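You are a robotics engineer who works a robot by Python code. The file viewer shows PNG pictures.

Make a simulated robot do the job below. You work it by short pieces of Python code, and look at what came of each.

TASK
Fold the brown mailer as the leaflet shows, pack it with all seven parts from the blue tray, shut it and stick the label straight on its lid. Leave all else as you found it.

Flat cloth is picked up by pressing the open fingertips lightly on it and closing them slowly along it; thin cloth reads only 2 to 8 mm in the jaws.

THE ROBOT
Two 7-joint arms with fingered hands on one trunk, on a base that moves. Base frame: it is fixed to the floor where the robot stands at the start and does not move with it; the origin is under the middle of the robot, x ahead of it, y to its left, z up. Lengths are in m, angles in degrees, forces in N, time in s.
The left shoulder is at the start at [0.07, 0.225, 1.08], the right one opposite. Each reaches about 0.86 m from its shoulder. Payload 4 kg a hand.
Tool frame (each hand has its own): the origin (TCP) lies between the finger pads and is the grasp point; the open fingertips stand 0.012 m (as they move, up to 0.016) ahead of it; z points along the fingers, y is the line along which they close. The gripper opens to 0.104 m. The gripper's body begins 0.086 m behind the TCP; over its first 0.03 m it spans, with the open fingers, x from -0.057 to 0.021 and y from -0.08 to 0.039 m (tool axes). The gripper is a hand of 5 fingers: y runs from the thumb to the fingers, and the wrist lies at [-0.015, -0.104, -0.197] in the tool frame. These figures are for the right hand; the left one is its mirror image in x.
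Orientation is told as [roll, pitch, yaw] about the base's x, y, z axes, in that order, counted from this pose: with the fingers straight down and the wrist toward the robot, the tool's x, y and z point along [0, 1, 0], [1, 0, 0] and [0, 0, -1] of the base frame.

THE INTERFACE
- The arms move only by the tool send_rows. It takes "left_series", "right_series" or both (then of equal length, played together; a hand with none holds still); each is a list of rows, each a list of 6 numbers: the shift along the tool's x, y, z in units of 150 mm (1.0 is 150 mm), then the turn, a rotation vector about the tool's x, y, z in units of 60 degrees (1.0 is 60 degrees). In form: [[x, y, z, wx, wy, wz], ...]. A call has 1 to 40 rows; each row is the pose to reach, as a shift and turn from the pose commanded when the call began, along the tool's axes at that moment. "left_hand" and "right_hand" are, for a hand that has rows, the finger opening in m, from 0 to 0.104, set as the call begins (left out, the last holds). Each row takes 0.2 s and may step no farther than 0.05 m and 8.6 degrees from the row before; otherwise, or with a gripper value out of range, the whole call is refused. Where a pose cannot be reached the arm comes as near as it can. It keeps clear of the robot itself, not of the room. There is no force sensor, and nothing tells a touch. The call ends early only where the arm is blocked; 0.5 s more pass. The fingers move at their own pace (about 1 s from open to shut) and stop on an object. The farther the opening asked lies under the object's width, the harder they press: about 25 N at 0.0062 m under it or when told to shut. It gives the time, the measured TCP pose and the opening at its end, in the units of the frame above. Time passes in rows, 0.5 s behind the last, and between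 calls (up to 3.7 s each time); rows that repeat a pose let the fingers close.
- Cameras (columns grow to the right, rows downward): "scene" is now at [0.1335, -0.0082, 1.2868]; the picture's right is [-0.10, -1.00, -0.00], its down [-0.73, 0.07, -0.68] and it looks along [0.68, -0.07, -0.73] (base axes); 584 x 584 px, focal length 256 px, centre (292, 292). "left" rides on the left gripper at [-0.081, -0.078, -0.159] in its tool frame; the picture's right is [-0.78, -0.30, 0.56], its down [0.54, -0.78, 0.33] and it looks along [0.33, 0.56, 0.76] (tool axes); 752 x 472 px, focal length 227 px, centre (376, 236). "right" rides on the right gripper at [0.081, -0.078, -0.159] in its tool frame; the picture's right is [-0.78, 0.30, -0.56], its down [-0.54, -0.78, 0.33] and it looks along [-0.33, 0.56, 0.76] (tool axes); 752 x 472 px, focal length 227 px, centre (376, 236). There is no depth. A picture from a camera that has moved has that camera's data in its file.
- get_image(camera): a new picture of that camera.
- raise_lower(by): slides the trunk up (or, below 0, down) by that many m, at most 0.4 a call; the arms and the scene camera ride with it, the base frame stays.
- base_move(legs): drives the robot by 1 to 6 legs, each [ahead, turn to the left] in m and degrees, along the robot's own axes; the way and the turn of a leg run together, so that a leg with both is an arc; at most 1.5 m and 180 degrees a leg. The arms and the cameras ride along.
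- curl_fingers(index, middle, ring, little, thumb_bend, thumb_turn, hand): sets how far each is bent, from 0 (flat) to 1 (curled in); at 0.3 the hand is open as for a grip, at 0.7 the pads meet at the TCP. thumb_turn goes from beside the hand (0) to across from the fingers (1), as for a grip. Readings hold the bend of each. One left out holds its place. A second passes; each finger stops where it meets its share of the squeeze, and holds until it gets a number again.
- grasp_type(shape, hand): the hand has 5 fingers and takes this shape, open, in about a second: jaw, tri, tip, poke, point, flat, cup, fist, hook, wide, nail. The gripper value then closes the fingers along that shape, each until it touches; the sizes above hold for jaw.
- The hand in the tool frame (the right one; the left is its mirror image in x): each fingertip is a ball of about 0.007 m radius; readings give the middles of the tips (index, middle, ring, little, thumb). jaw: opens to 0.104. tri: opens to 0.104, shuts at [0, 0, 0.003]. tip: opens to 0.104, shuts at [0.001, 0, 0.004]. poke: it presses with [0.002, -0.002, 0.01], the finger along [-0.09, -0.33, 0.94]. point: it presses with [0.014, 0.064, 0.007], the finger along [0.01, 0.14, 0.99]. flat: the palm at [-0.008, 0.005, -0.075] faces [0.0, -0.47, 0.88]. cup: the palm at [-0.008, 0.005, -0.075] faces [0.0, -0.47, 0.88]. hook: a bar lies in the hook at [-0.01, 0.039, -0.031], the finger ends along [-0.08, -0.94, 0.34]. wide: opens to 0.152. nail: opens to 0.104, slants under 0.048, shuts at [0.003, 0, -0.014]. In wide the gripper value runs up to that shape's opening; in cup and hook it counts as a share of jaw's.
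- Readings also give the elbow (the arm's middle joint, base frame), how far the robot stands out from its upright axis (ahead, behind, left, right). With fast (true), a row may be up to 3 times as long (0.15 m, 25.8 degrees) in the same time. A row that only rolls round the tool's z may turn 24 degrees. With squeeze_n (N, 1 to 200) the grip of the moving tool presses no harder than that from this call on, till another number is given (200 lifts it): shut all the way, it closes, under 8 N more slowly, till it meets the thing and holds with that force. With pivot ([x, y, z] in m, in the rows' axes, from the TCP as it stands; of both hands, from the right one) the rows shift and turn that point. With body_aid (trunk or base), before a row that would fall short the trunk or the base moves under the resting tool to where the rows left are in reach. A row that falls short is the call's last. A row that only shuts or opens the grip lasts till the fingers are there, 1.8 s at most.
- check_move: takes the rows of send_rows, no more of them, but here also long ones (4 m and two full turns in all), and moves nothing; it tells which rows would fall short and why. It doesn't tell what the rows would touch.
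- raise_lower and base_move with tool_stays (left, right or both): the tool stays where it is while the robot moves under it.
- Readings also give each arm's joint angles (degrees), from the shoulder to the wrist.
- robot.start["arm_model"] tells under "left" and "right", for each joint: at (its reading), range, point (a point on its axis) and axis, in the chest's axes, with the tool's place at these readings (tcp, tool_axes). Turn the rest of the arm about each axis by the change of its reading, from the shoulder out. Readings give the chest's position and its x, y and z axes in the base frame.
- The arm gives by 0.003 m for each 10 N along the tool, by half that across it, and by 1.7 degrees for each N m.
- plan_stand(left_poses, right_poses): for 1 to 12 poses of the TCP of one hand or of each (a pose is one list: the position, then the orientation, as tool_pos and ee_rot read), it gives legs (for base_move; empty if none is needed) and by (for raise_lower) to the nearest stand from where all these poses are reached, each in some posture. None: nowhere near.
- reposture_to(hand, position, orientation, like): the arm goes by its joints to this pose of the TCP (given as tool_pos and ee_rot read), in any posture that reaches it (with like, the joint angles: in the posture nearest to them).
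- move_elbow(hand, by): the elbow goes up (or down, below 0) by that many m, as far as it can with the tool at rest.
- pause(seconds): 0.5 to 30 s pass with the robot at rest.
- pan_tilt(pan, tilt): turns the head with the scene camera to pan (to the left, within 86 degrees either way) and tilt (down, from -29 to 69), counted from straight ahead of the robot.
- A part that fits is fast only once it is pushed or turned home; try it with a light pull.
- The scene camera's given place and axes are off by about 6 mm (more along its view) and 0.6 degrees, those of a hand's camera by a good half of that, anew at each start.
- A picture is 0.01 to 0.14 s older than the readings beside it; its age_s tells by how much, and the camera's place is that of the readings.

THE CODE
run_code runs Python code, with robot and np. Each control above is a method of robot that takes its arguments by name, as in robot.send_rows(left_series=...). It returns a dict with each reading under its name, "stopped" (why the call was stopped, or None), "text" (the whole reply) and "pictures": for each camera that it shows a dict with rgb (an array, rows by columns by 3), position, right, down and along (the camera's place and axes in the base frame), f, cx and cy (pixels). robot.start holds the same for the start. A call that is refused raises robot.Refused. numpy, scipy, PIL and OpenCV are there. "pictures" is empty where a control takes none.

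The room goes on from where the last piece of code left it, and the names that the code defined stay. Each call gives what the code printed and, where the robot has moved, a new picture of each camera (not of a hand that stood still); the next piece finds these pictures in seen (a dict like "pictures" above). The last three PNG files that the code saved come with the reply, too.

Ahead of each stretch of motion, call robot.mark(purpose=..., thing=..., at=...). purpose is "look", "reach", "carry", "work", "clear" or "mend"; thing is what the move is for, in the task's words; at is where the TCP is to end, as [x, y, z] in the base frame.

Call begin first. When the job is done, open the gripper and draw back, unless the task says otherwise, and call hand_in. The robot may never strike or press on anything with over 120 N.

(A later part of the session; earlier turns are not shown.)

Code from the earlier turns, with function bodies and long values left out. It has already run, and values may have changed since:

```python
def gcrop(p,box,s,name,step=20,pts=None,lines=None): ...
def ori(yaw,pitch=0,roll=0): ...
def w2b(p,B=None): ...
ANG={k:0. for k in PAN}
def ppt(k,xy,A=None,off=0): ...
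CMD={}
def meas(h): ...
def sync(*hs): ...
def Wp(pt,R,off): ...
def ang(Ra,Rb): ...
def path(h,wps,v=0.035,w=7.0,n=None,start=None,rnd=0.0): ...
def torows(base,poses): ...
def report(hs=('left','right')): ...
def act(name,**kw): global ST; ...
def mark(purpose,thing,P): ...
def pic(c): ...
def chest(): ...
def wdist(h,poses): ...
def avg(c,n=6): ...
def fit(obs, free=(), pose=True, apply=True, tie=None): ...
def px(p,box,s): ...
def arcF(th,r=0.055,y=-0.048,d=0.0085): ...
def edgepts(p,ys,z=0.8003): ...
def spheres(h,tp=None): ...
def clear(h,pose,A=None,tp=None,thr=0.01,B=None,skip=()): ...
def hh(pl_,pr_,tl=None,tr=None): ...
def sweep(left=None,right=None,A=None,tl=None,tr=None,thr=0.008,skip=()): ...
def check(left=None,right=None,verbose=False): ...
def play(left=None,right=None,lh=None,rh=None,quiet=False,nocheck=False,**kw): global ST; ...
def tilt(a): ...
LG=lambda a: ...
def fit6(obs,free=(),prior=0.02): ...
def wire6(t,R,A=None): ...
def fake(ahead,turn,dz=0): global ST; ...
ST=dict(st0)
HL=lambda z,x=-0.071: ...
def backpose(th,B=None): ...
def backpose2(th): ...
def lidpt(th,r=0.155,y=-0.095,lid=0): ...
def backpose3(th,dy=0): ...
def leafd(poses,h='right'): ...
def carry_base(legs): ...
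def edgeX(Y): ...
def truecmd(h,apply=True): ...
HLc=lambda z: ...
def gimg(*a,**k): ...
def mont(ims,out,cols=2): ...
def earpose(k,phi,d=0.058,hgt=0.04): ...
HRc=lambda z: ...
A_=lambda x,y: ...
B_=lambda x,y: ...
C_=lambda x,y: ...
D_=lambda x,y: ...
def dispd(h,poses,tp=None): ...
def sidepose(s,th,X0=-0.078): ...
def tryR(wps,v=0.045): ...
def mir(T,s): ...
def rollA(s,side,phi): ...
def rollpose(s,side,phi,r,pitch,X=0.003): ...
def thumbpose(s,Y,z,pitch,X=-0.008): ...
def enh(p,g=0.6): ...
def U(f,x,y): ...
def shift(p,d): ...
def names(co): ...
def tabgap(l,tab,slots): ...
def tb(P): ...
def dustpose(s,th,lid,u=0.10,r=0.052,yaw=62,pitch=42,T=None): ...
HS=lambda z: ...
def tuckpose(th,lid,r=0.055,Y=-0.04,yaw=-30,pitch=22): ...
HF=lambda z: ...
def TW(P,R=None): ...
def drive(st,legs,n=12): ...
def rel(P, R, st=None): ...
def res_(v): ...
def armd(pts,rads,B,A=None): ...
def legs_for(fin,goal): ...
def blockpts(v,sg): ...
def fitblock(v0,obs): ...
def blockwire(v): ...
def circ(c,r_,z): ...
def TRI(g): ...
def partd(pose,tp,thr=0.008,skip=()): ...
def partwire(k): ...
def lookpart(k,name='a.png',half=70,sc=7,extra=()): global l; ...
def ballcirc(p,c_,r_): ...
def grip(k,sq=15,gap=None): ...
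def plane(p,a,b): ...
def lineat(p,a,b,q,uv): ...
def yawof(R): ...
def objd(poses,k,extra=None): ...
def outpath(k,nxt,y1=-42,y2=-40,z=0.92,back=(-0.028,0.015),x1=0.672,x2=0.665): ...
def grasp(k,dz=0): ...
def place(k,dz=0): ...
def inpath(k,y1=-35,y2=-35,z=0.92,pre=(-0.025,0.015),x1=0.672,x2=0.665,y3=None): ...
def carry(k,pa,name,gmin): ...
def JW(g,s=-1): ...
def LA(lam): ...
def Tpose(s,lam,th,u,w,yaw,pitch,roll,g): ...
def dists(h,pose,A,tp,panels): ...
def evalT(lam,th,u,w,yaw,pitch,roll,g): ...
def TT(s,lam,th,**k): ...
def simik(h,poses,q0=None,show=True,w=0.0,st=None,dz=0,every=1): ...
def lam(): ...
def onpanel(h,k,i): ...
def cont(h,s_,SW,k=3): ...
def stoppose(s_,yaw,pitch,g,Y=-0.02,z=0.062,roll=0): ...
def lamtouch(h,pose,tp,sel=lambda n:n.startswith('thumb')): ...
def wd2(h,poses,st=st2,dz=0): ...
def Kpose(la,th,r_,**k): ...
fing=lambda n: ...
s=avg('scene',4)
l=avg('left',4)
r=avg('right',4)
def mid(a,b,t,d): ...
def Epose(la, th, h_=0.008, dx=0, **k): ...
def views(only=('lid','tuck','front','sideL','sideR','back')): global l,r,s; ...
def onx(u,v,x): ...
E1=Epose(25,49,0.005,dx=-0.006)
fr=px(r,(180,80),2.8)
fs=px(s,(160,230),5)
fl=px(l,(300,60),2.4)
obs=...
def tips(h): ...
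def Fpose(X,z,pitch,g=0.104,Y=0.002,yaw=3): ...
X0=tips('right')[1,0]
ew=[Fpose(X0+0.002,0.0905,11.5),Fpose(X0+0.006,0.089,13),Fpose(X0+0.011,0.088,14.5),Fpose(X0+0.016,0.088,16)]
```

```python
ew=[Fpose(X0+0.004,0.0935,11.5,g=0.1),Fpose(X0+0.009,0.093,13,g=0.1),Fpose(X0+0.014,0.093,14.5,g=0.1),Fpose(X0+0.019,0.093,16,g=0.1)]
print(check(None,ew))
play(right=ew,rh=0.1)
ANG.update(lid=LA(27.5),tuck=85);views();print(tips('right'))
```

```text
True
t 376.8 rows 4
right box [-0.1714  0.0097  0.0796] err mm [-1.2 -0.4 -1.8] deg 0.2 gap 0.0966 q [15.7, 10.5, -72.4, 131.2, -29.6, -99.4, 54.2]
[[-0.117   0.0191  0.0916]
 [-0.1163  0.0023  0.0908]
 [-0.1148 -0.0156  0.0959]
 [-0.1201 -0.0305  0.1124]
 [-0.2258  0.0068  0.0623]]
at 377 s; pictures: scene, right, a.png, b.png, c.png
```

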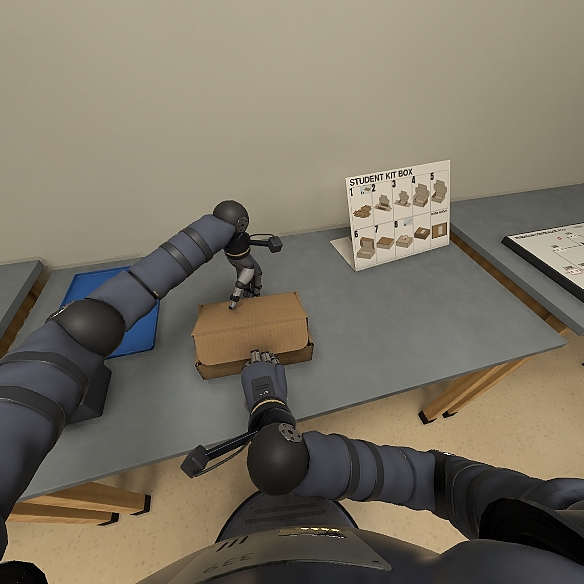

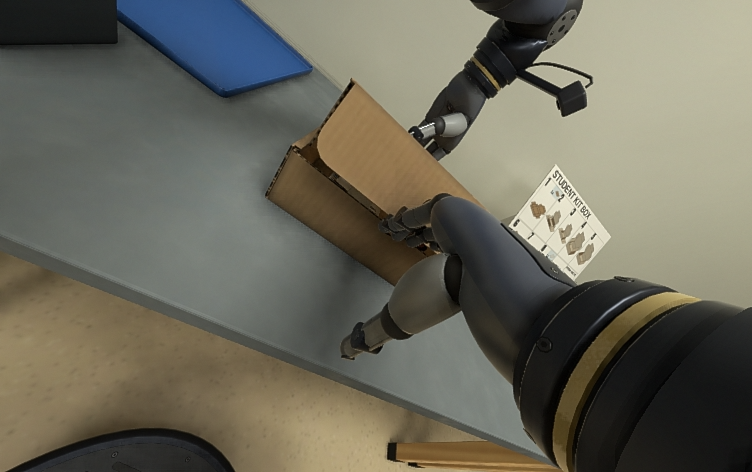

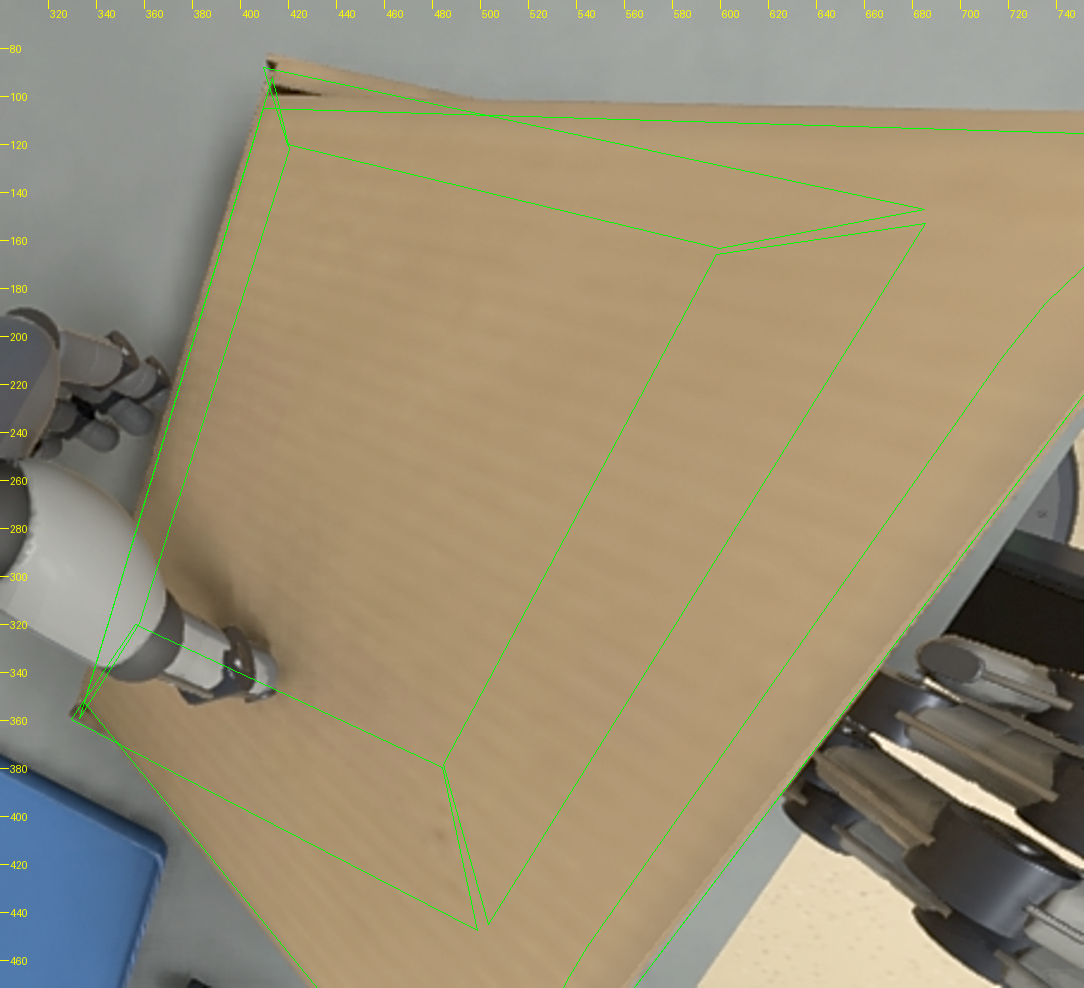

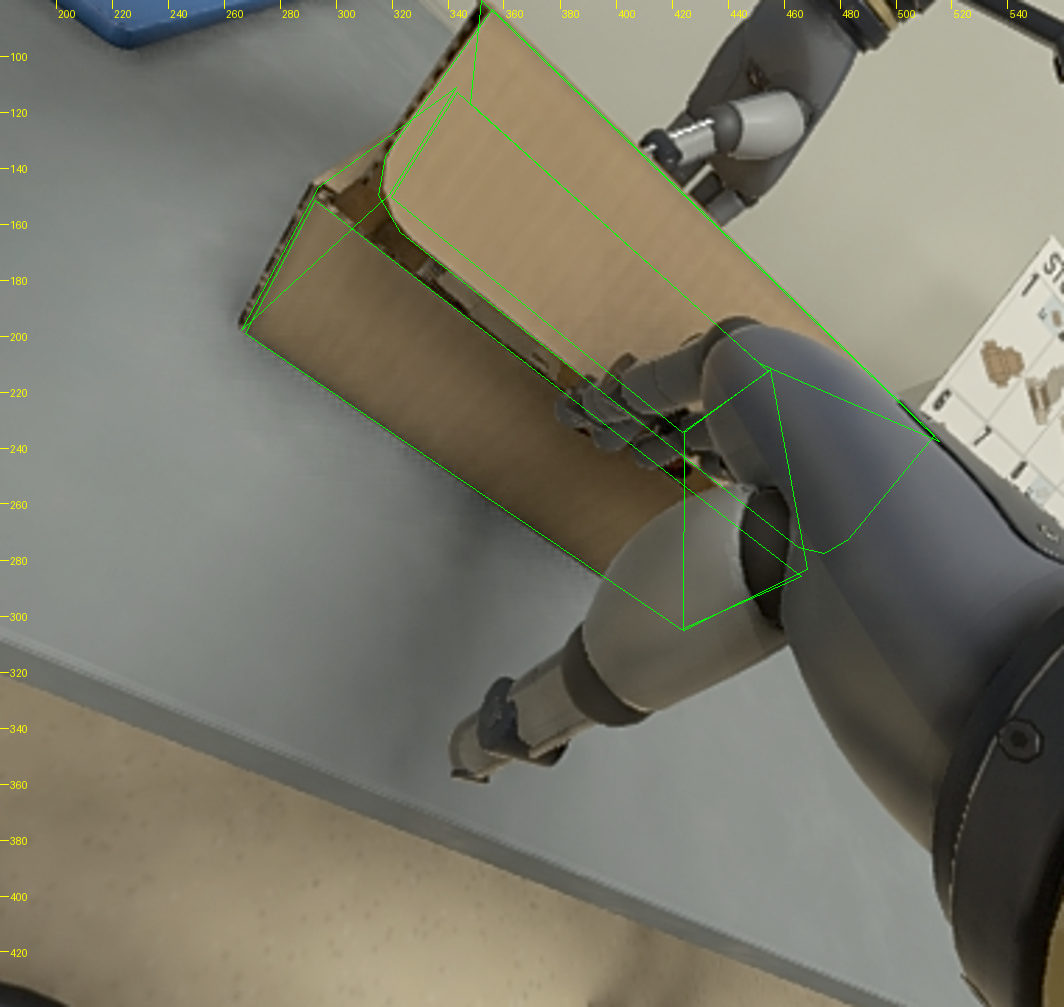

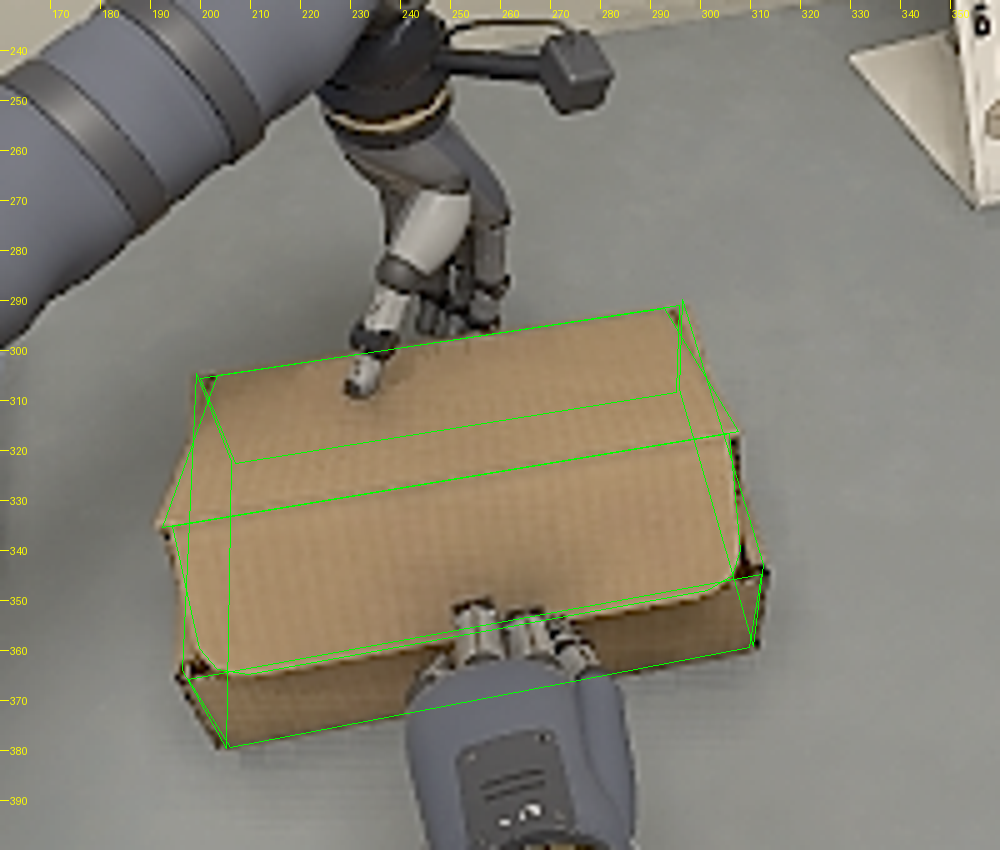

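```python
ew=[Fpose(X0+0.025,0.0932,16.5,g=0.1),Fpose(X0+0.031,0.0934,17,g=0.1),Fpose(X0+0.036,0.0936,17.5,g=0.1),Fpose(X0+0.040,0.0938,18,g=0.1)]
play(right=ew)
ANG.update(lid=LA(30.5),tuck=102);views();print(tips('right'),tips('left')[[0,4]]);report()
gcrop(enh(r,0.6),(270,110,400,250),8,'a.png',step=10)
```

```text
t 378.1 rows 4
right box [-0.15    0.0104  0.0775] err mm [-1.3  0.4 -2.8] deg 0.2 gap 0.097 q [17.0, 10.8, -70.7, 128.9, -28.6, -96.2, 54.4]
[[-0.096   0.0199  0.091 ]
 [-0.0932  0.0022  0.091 ]
 [-0.0939 -0.0148  0.0953]
 [-0.0996 -0.0298  0.1116]
 [-0.204   0.0075  0.0587]] [[ 0.0912 -0.0132  0.0619]
 [ 0.0257  0.0435  0.124 ]]
left box [0.062  0.0163 0.0949] err mm [ 2.4  1.  -1. ] deg 0.3 gap 0.0895 q [67.7, 10.9, -62.6, 62.5, 59.3, -96.8, 13.5]
right box [-0.15    0.0104  0.0775] err mm [-1.3  0.4 -2.8] deg 0.2 gap 0.097 q [17.0, 10.8, -70.7, 128.9, -28.6, -96.2, 54.4]
at 378 s; pictures: scene, right, b.png, c.png, a.png
```

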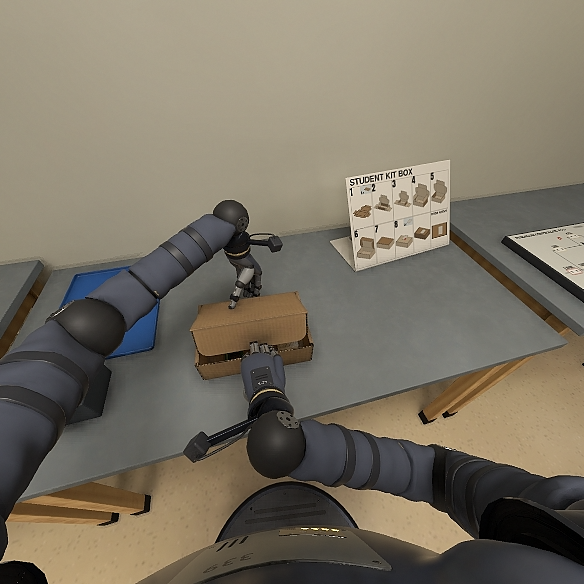

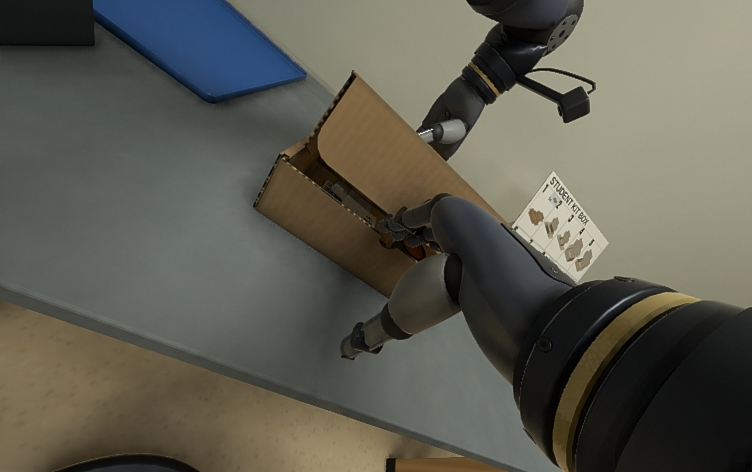

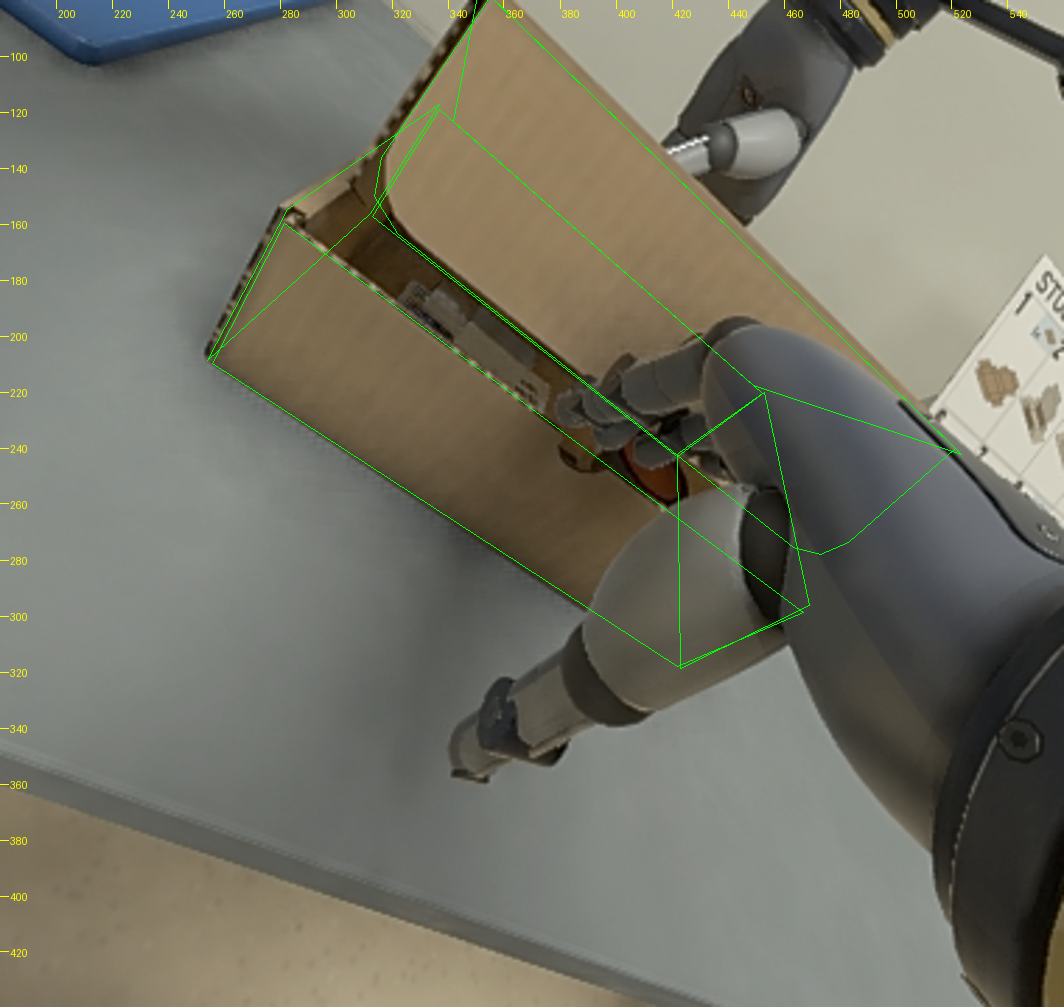

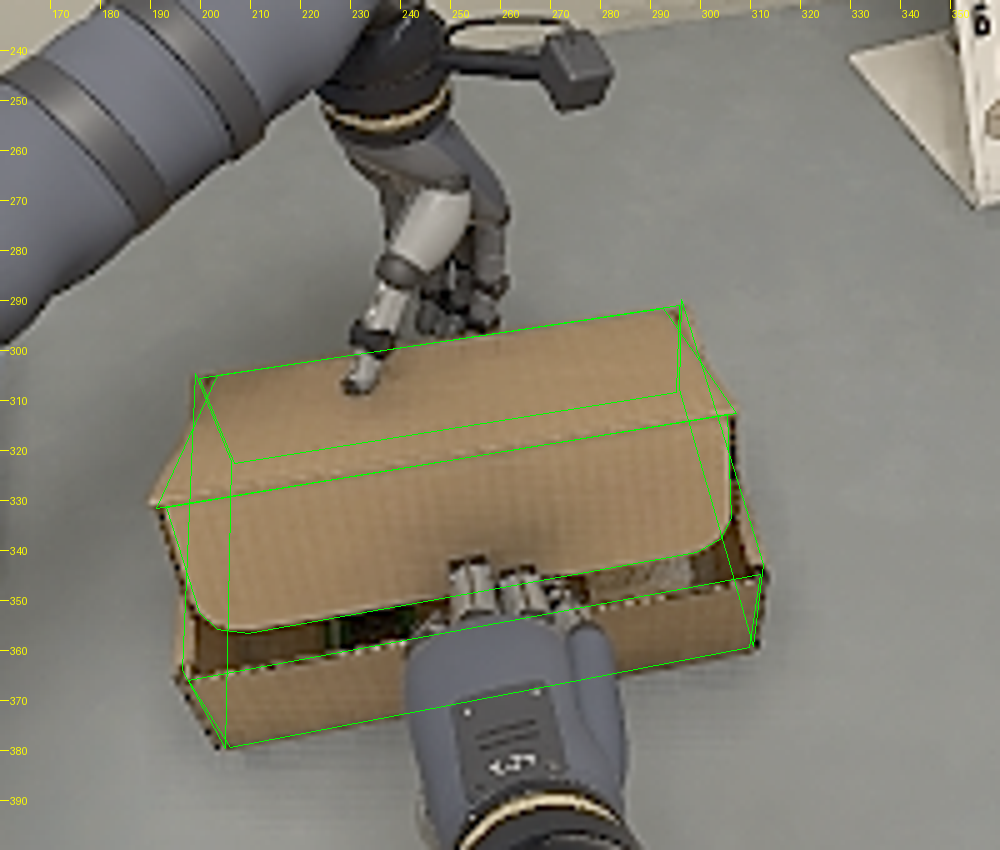

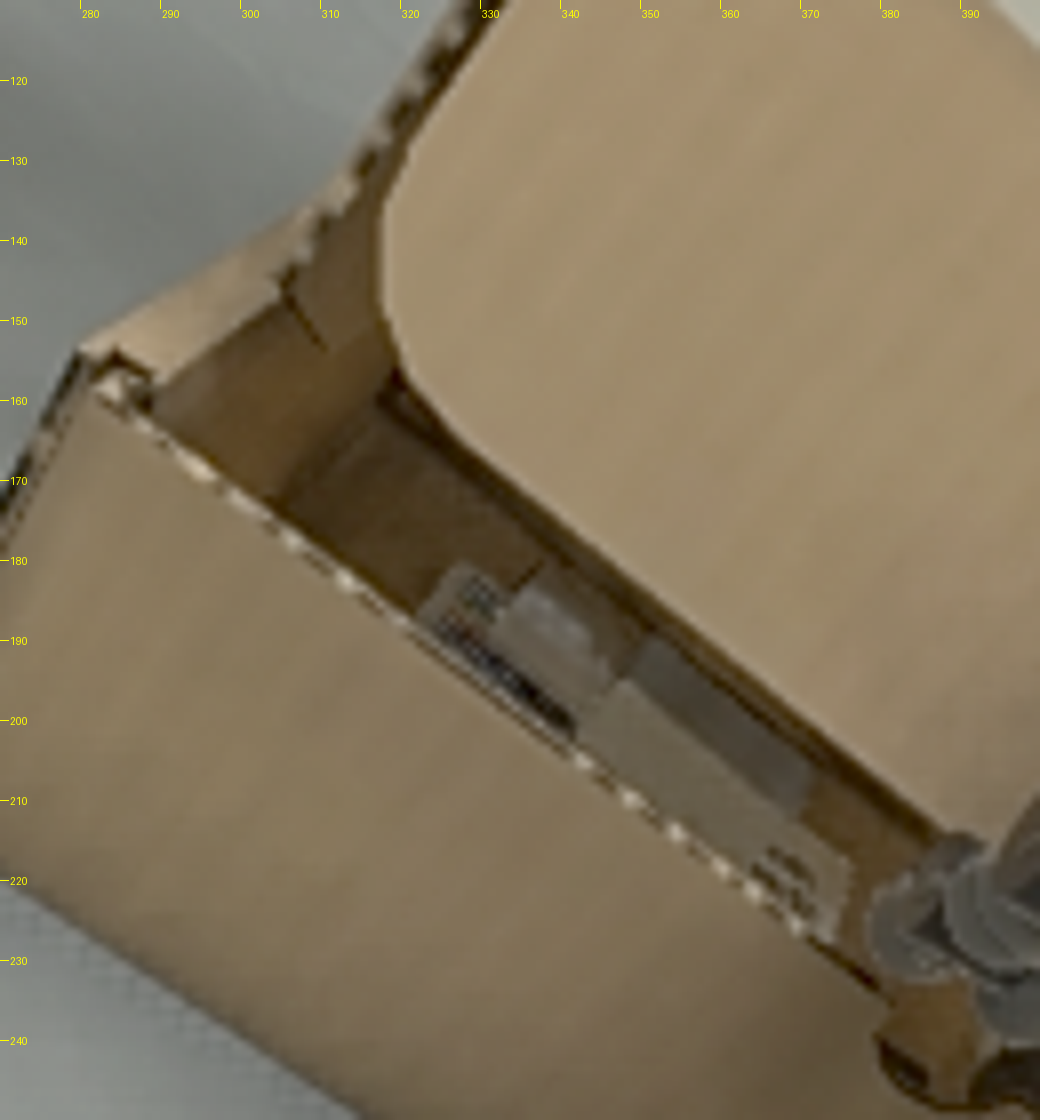

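```python
L0=CMD['left']
lw=[shift(L0,[0,0,-d]) for d in (0.003,0.006,0.009,0.0115)]
ew=[Fpose(X0+0.040+d,0.0938-e,18,g=0.1) for d,e in ((0.0003,0.001),(0.001,0.002),(0.002,0.0025),(0.003,0.0025))]
mark('work','lid and tuck flap',ew[-1][0])
play(left=lw,right=ew)
ANG.update(lid=LA(24.5),tuck=102);views();print(tips('right'),tips('left')[[0,4]])
gcrop(enh(r,0.6),(270,110,400,250),8,'a.png',step=10)
```

```text
t 379.4 rows 4
left box [0.0614 0.0145 0.0907] err mm [ 1.8 -0.7  6.3] deg 0.2 gap 0.087 q [67.3, 10.6, -62.7, 61.8, 59.0, -96.1, 13.2]
right box [-0.1461  0.0109  0.0758] err mm [-0.4  0.9 -2. ] deg 0.4 gap 0.0967 q [17.0, 11.0, -70.3, 128.1, -28.1, -95.4, 54.6]
[[-0.092   0.0204  0.0891]
 [-0.0912  0.0033  0.0897]
 [-0.0907 -0.0137  0.0933]
 [-0.0956 -0.0292  0.1098]
 [-0.2001  0.008   0.0572]] [[ 0.0898 -0.0123  0.0579]
 [ 0.0243  0.0436  0.1206]]
at 379 s; pictures: scene, right, left, b.png, c.png, a.png
```

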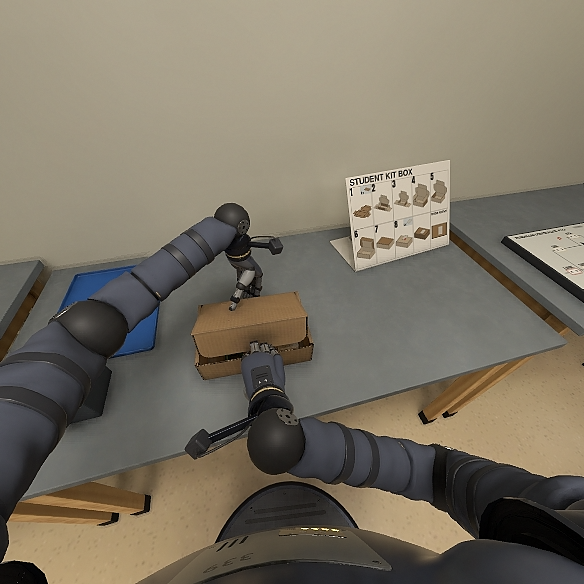

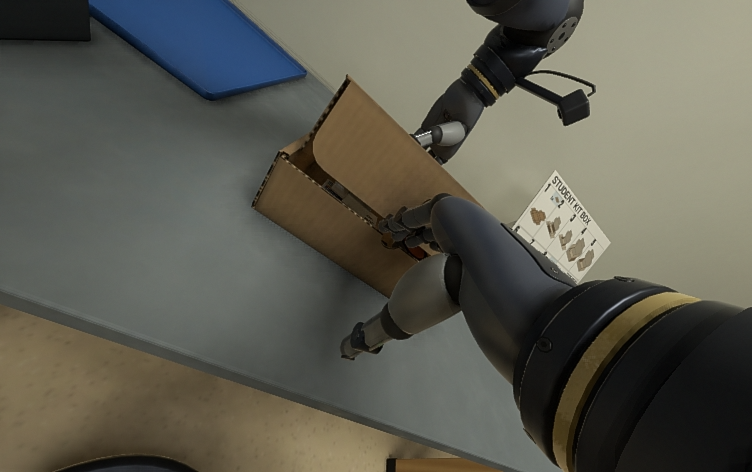

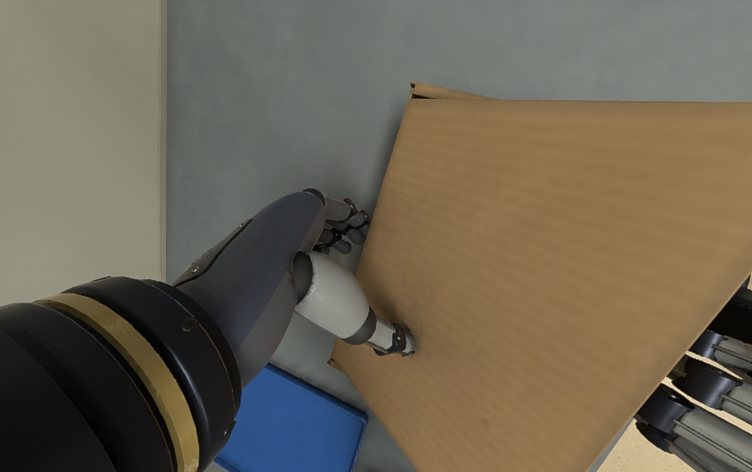

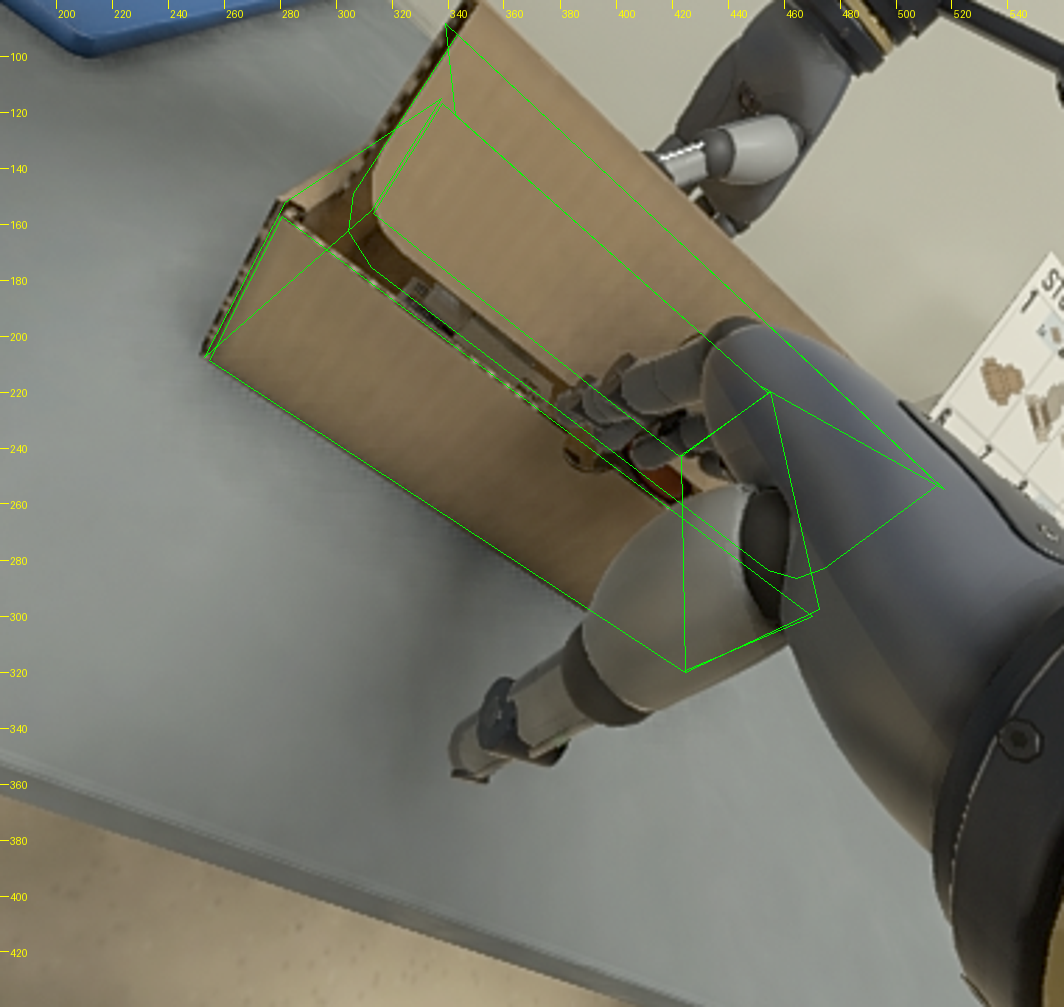

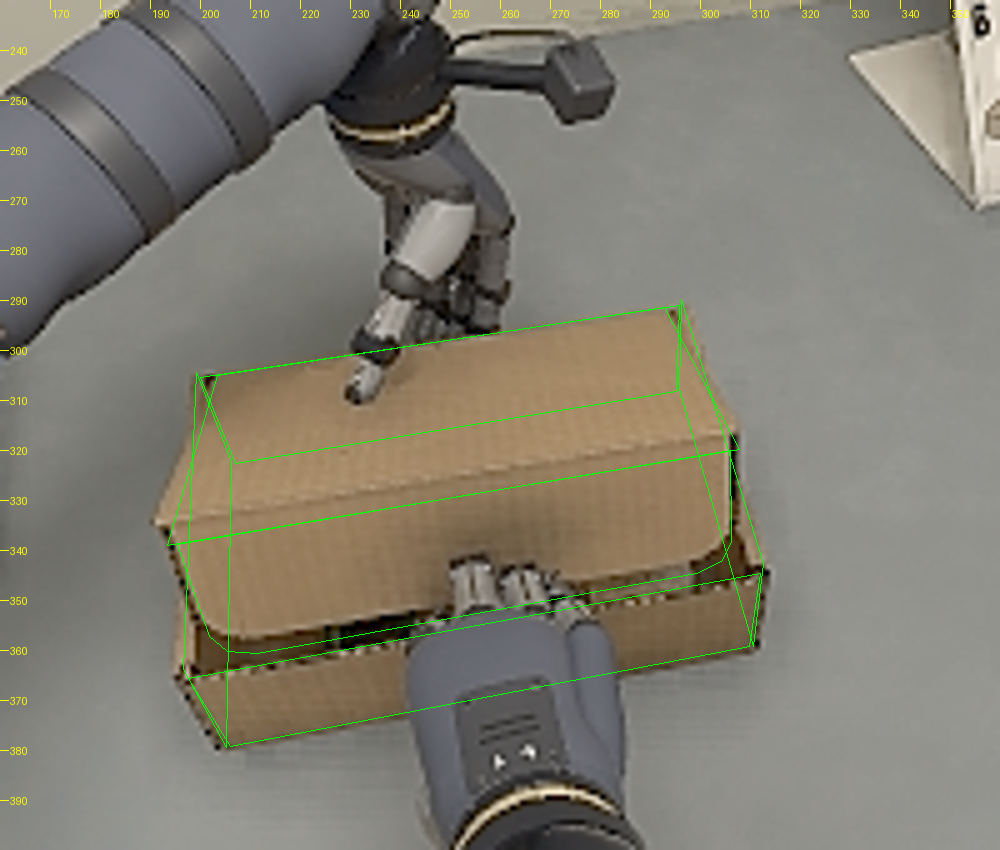

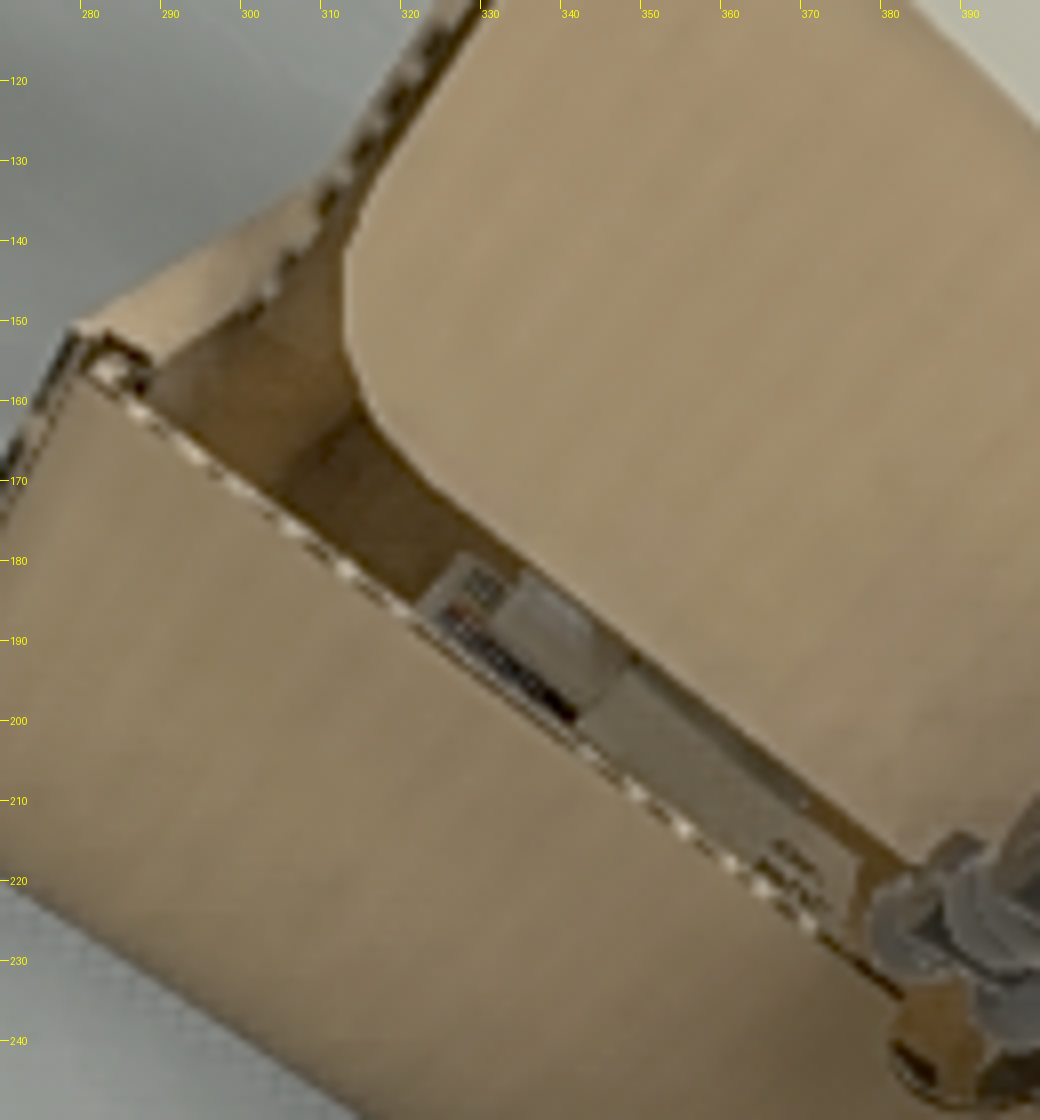

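```python
lw=[shift(L0,[0,0,-d]) for d in (0.014,0.0165,0.019,0.021)]
ew=[Fpose(X0+0.0437,0.0913,18,g=0.1)]
play(left=lw,right=ew)
ANG.update(lid=LA(22),tuck=102);views();print(tips('right'),tips('left')[[0,4]])
gcrop(enh(r,0.6),(270,110,400,250),8,'a.png',step=10)
```

```text
t 380.8 rows 4
left box [0.0616 0.0126 0.0822] err mm [ 2.1 -2.6  7.3] deg 1.1 gap 0.0884 q [67.2, 9.6, -63.0, 59.6, 58.9, -95.8, 12.2]
right box [-0.1475  0.0092  0.0738] err mm [-2.4 -0.9 -4. ] deg 0.9 gap 0.0977 q [17.0, 11.1, -70.0, 128.1, -27.4, -95.3, 54.4]
[[-0.0933  0.0187  0.0866]
 [-0.0923  0.0007  0.086 ]
 [-0.0909 -0.0144  0.0912]
 [-0.0965 -0.0309  0.1073]
 [-0.2016  0.0062  0.0556]] [[ 0.0904 -0.0155  0.049 ]
 [ 0.0222  0.0429  0.1159]]
at 381 s; pictures: scene, left, b.png, c.png, a.png
```

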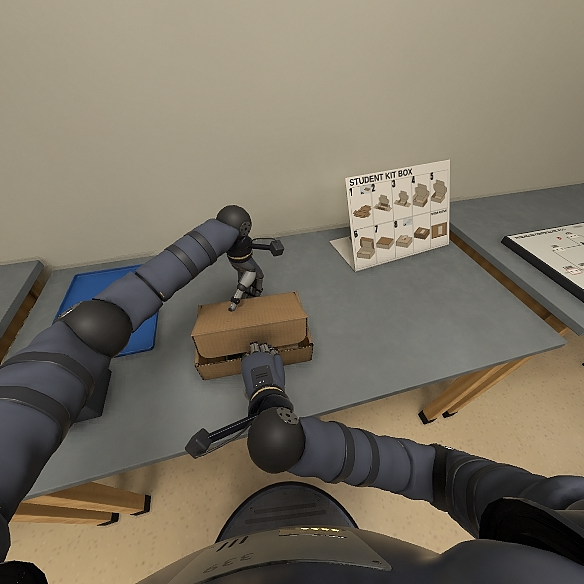

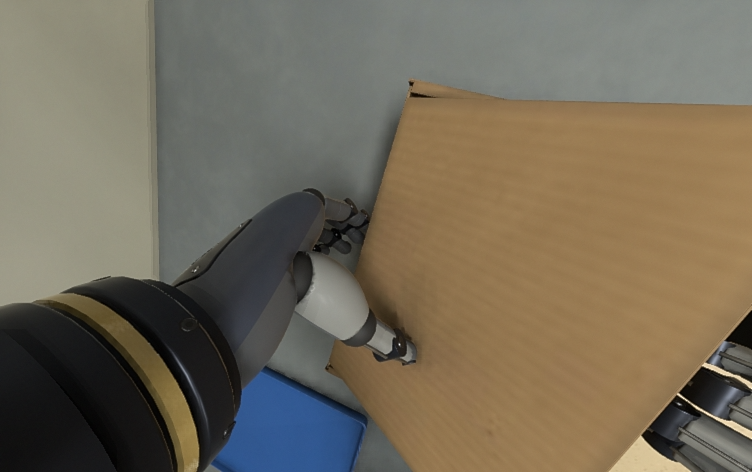

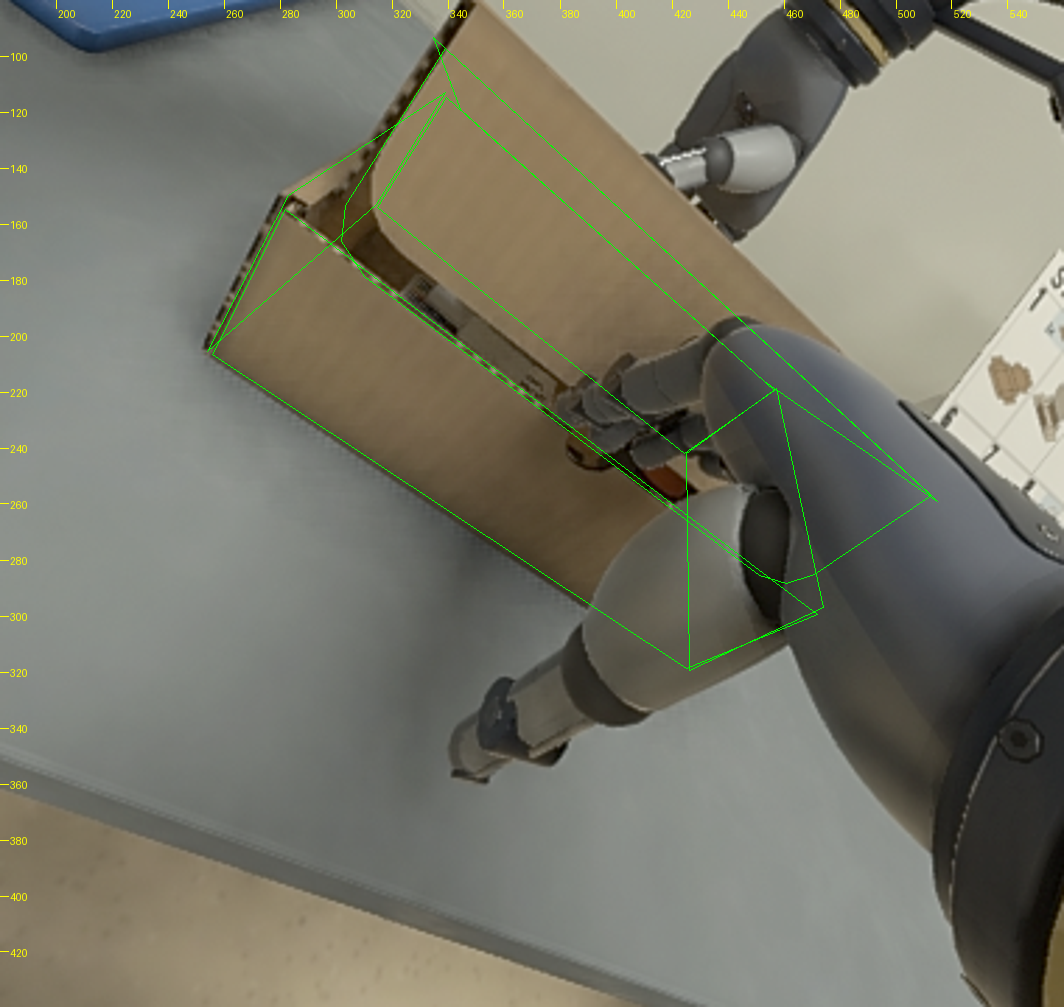

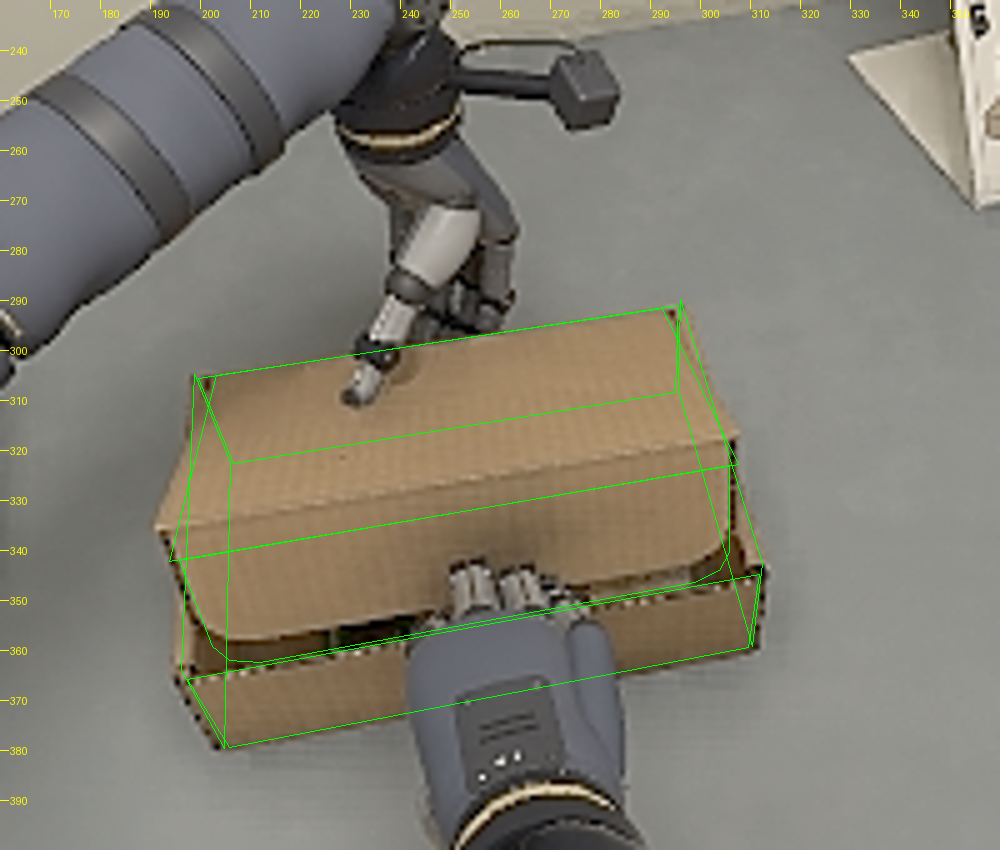

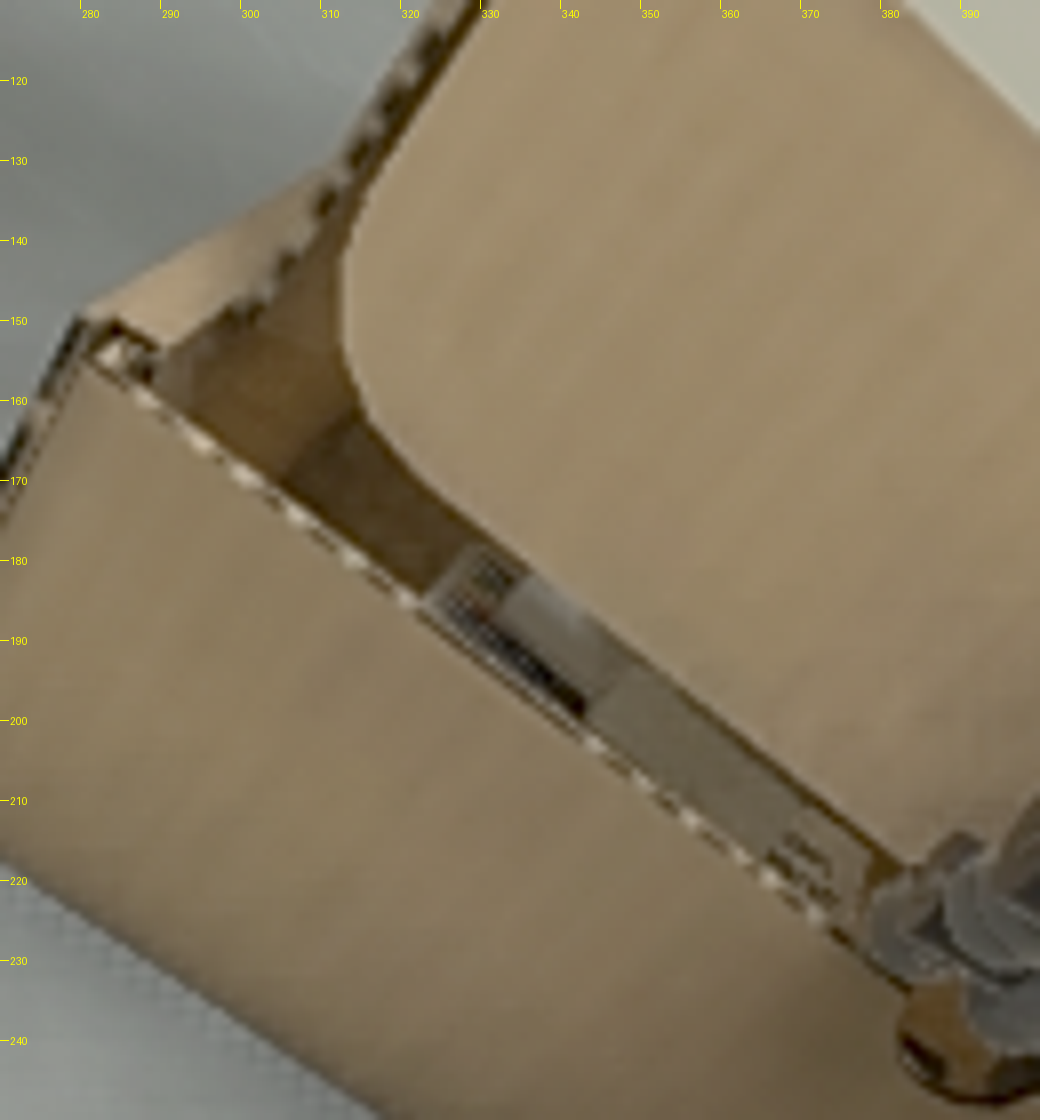

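```python
ew=[Fpose(X0+0.0437,0.0915+0.0004*i,p,g=0.1) for i,p in enumerate((14.5,11,7.5,4,1.5))]
print(check(None,ew));_=simik('right',ew,every=10)
play(right=ew)
views();print(tips('right'),tips('left')[[0,4]]);report(['left'])
gcrop(enh(r,0.6),(270,90,420,260),6,'a.png',step=10)
```

```text
True
[ 18.   9. -68. 128. -24. -99.  52.] err 0 margin 16 elbow [-0.37 -0.27  0.09]
[  21.    2.  -59.  126.  -11. -110.   46.] err 0 margin 5 elbow [-0.35 -0.23  0.09]
t 382.3 rows 5
right box [-0.1484  0.0101  0.0942] err mm [-1.9  0.1 -1.7] deg 0.3 gap 0.0972 q [21.1, 2.4, -59.0, 126.5, -10.7, -110.4, 46.0]
[[-0.0927  0.0193  0.0917]
 [-0.0909  0.0008  0.0917]
 [-0.0895 -0.0143  0.0956]
 [-0.0906 -0.0301  0.1132]
 [-0.2055  0.0074  0.0915]] [[ 0.0898 -0.015   0.0462]
 [ 0.0218  0.0443  0.1138]]
left box [0.0603 0.0141 0.0804] err mm [ 0.7 -1.2  5.5] deg 0.4 gap 0.0885 q [66.6, 10.2, -63.0, 60.8, 58.6, -95.4, 12.7]
at 382 s; pictures: scene, right, b.png, c.png, a.png
```

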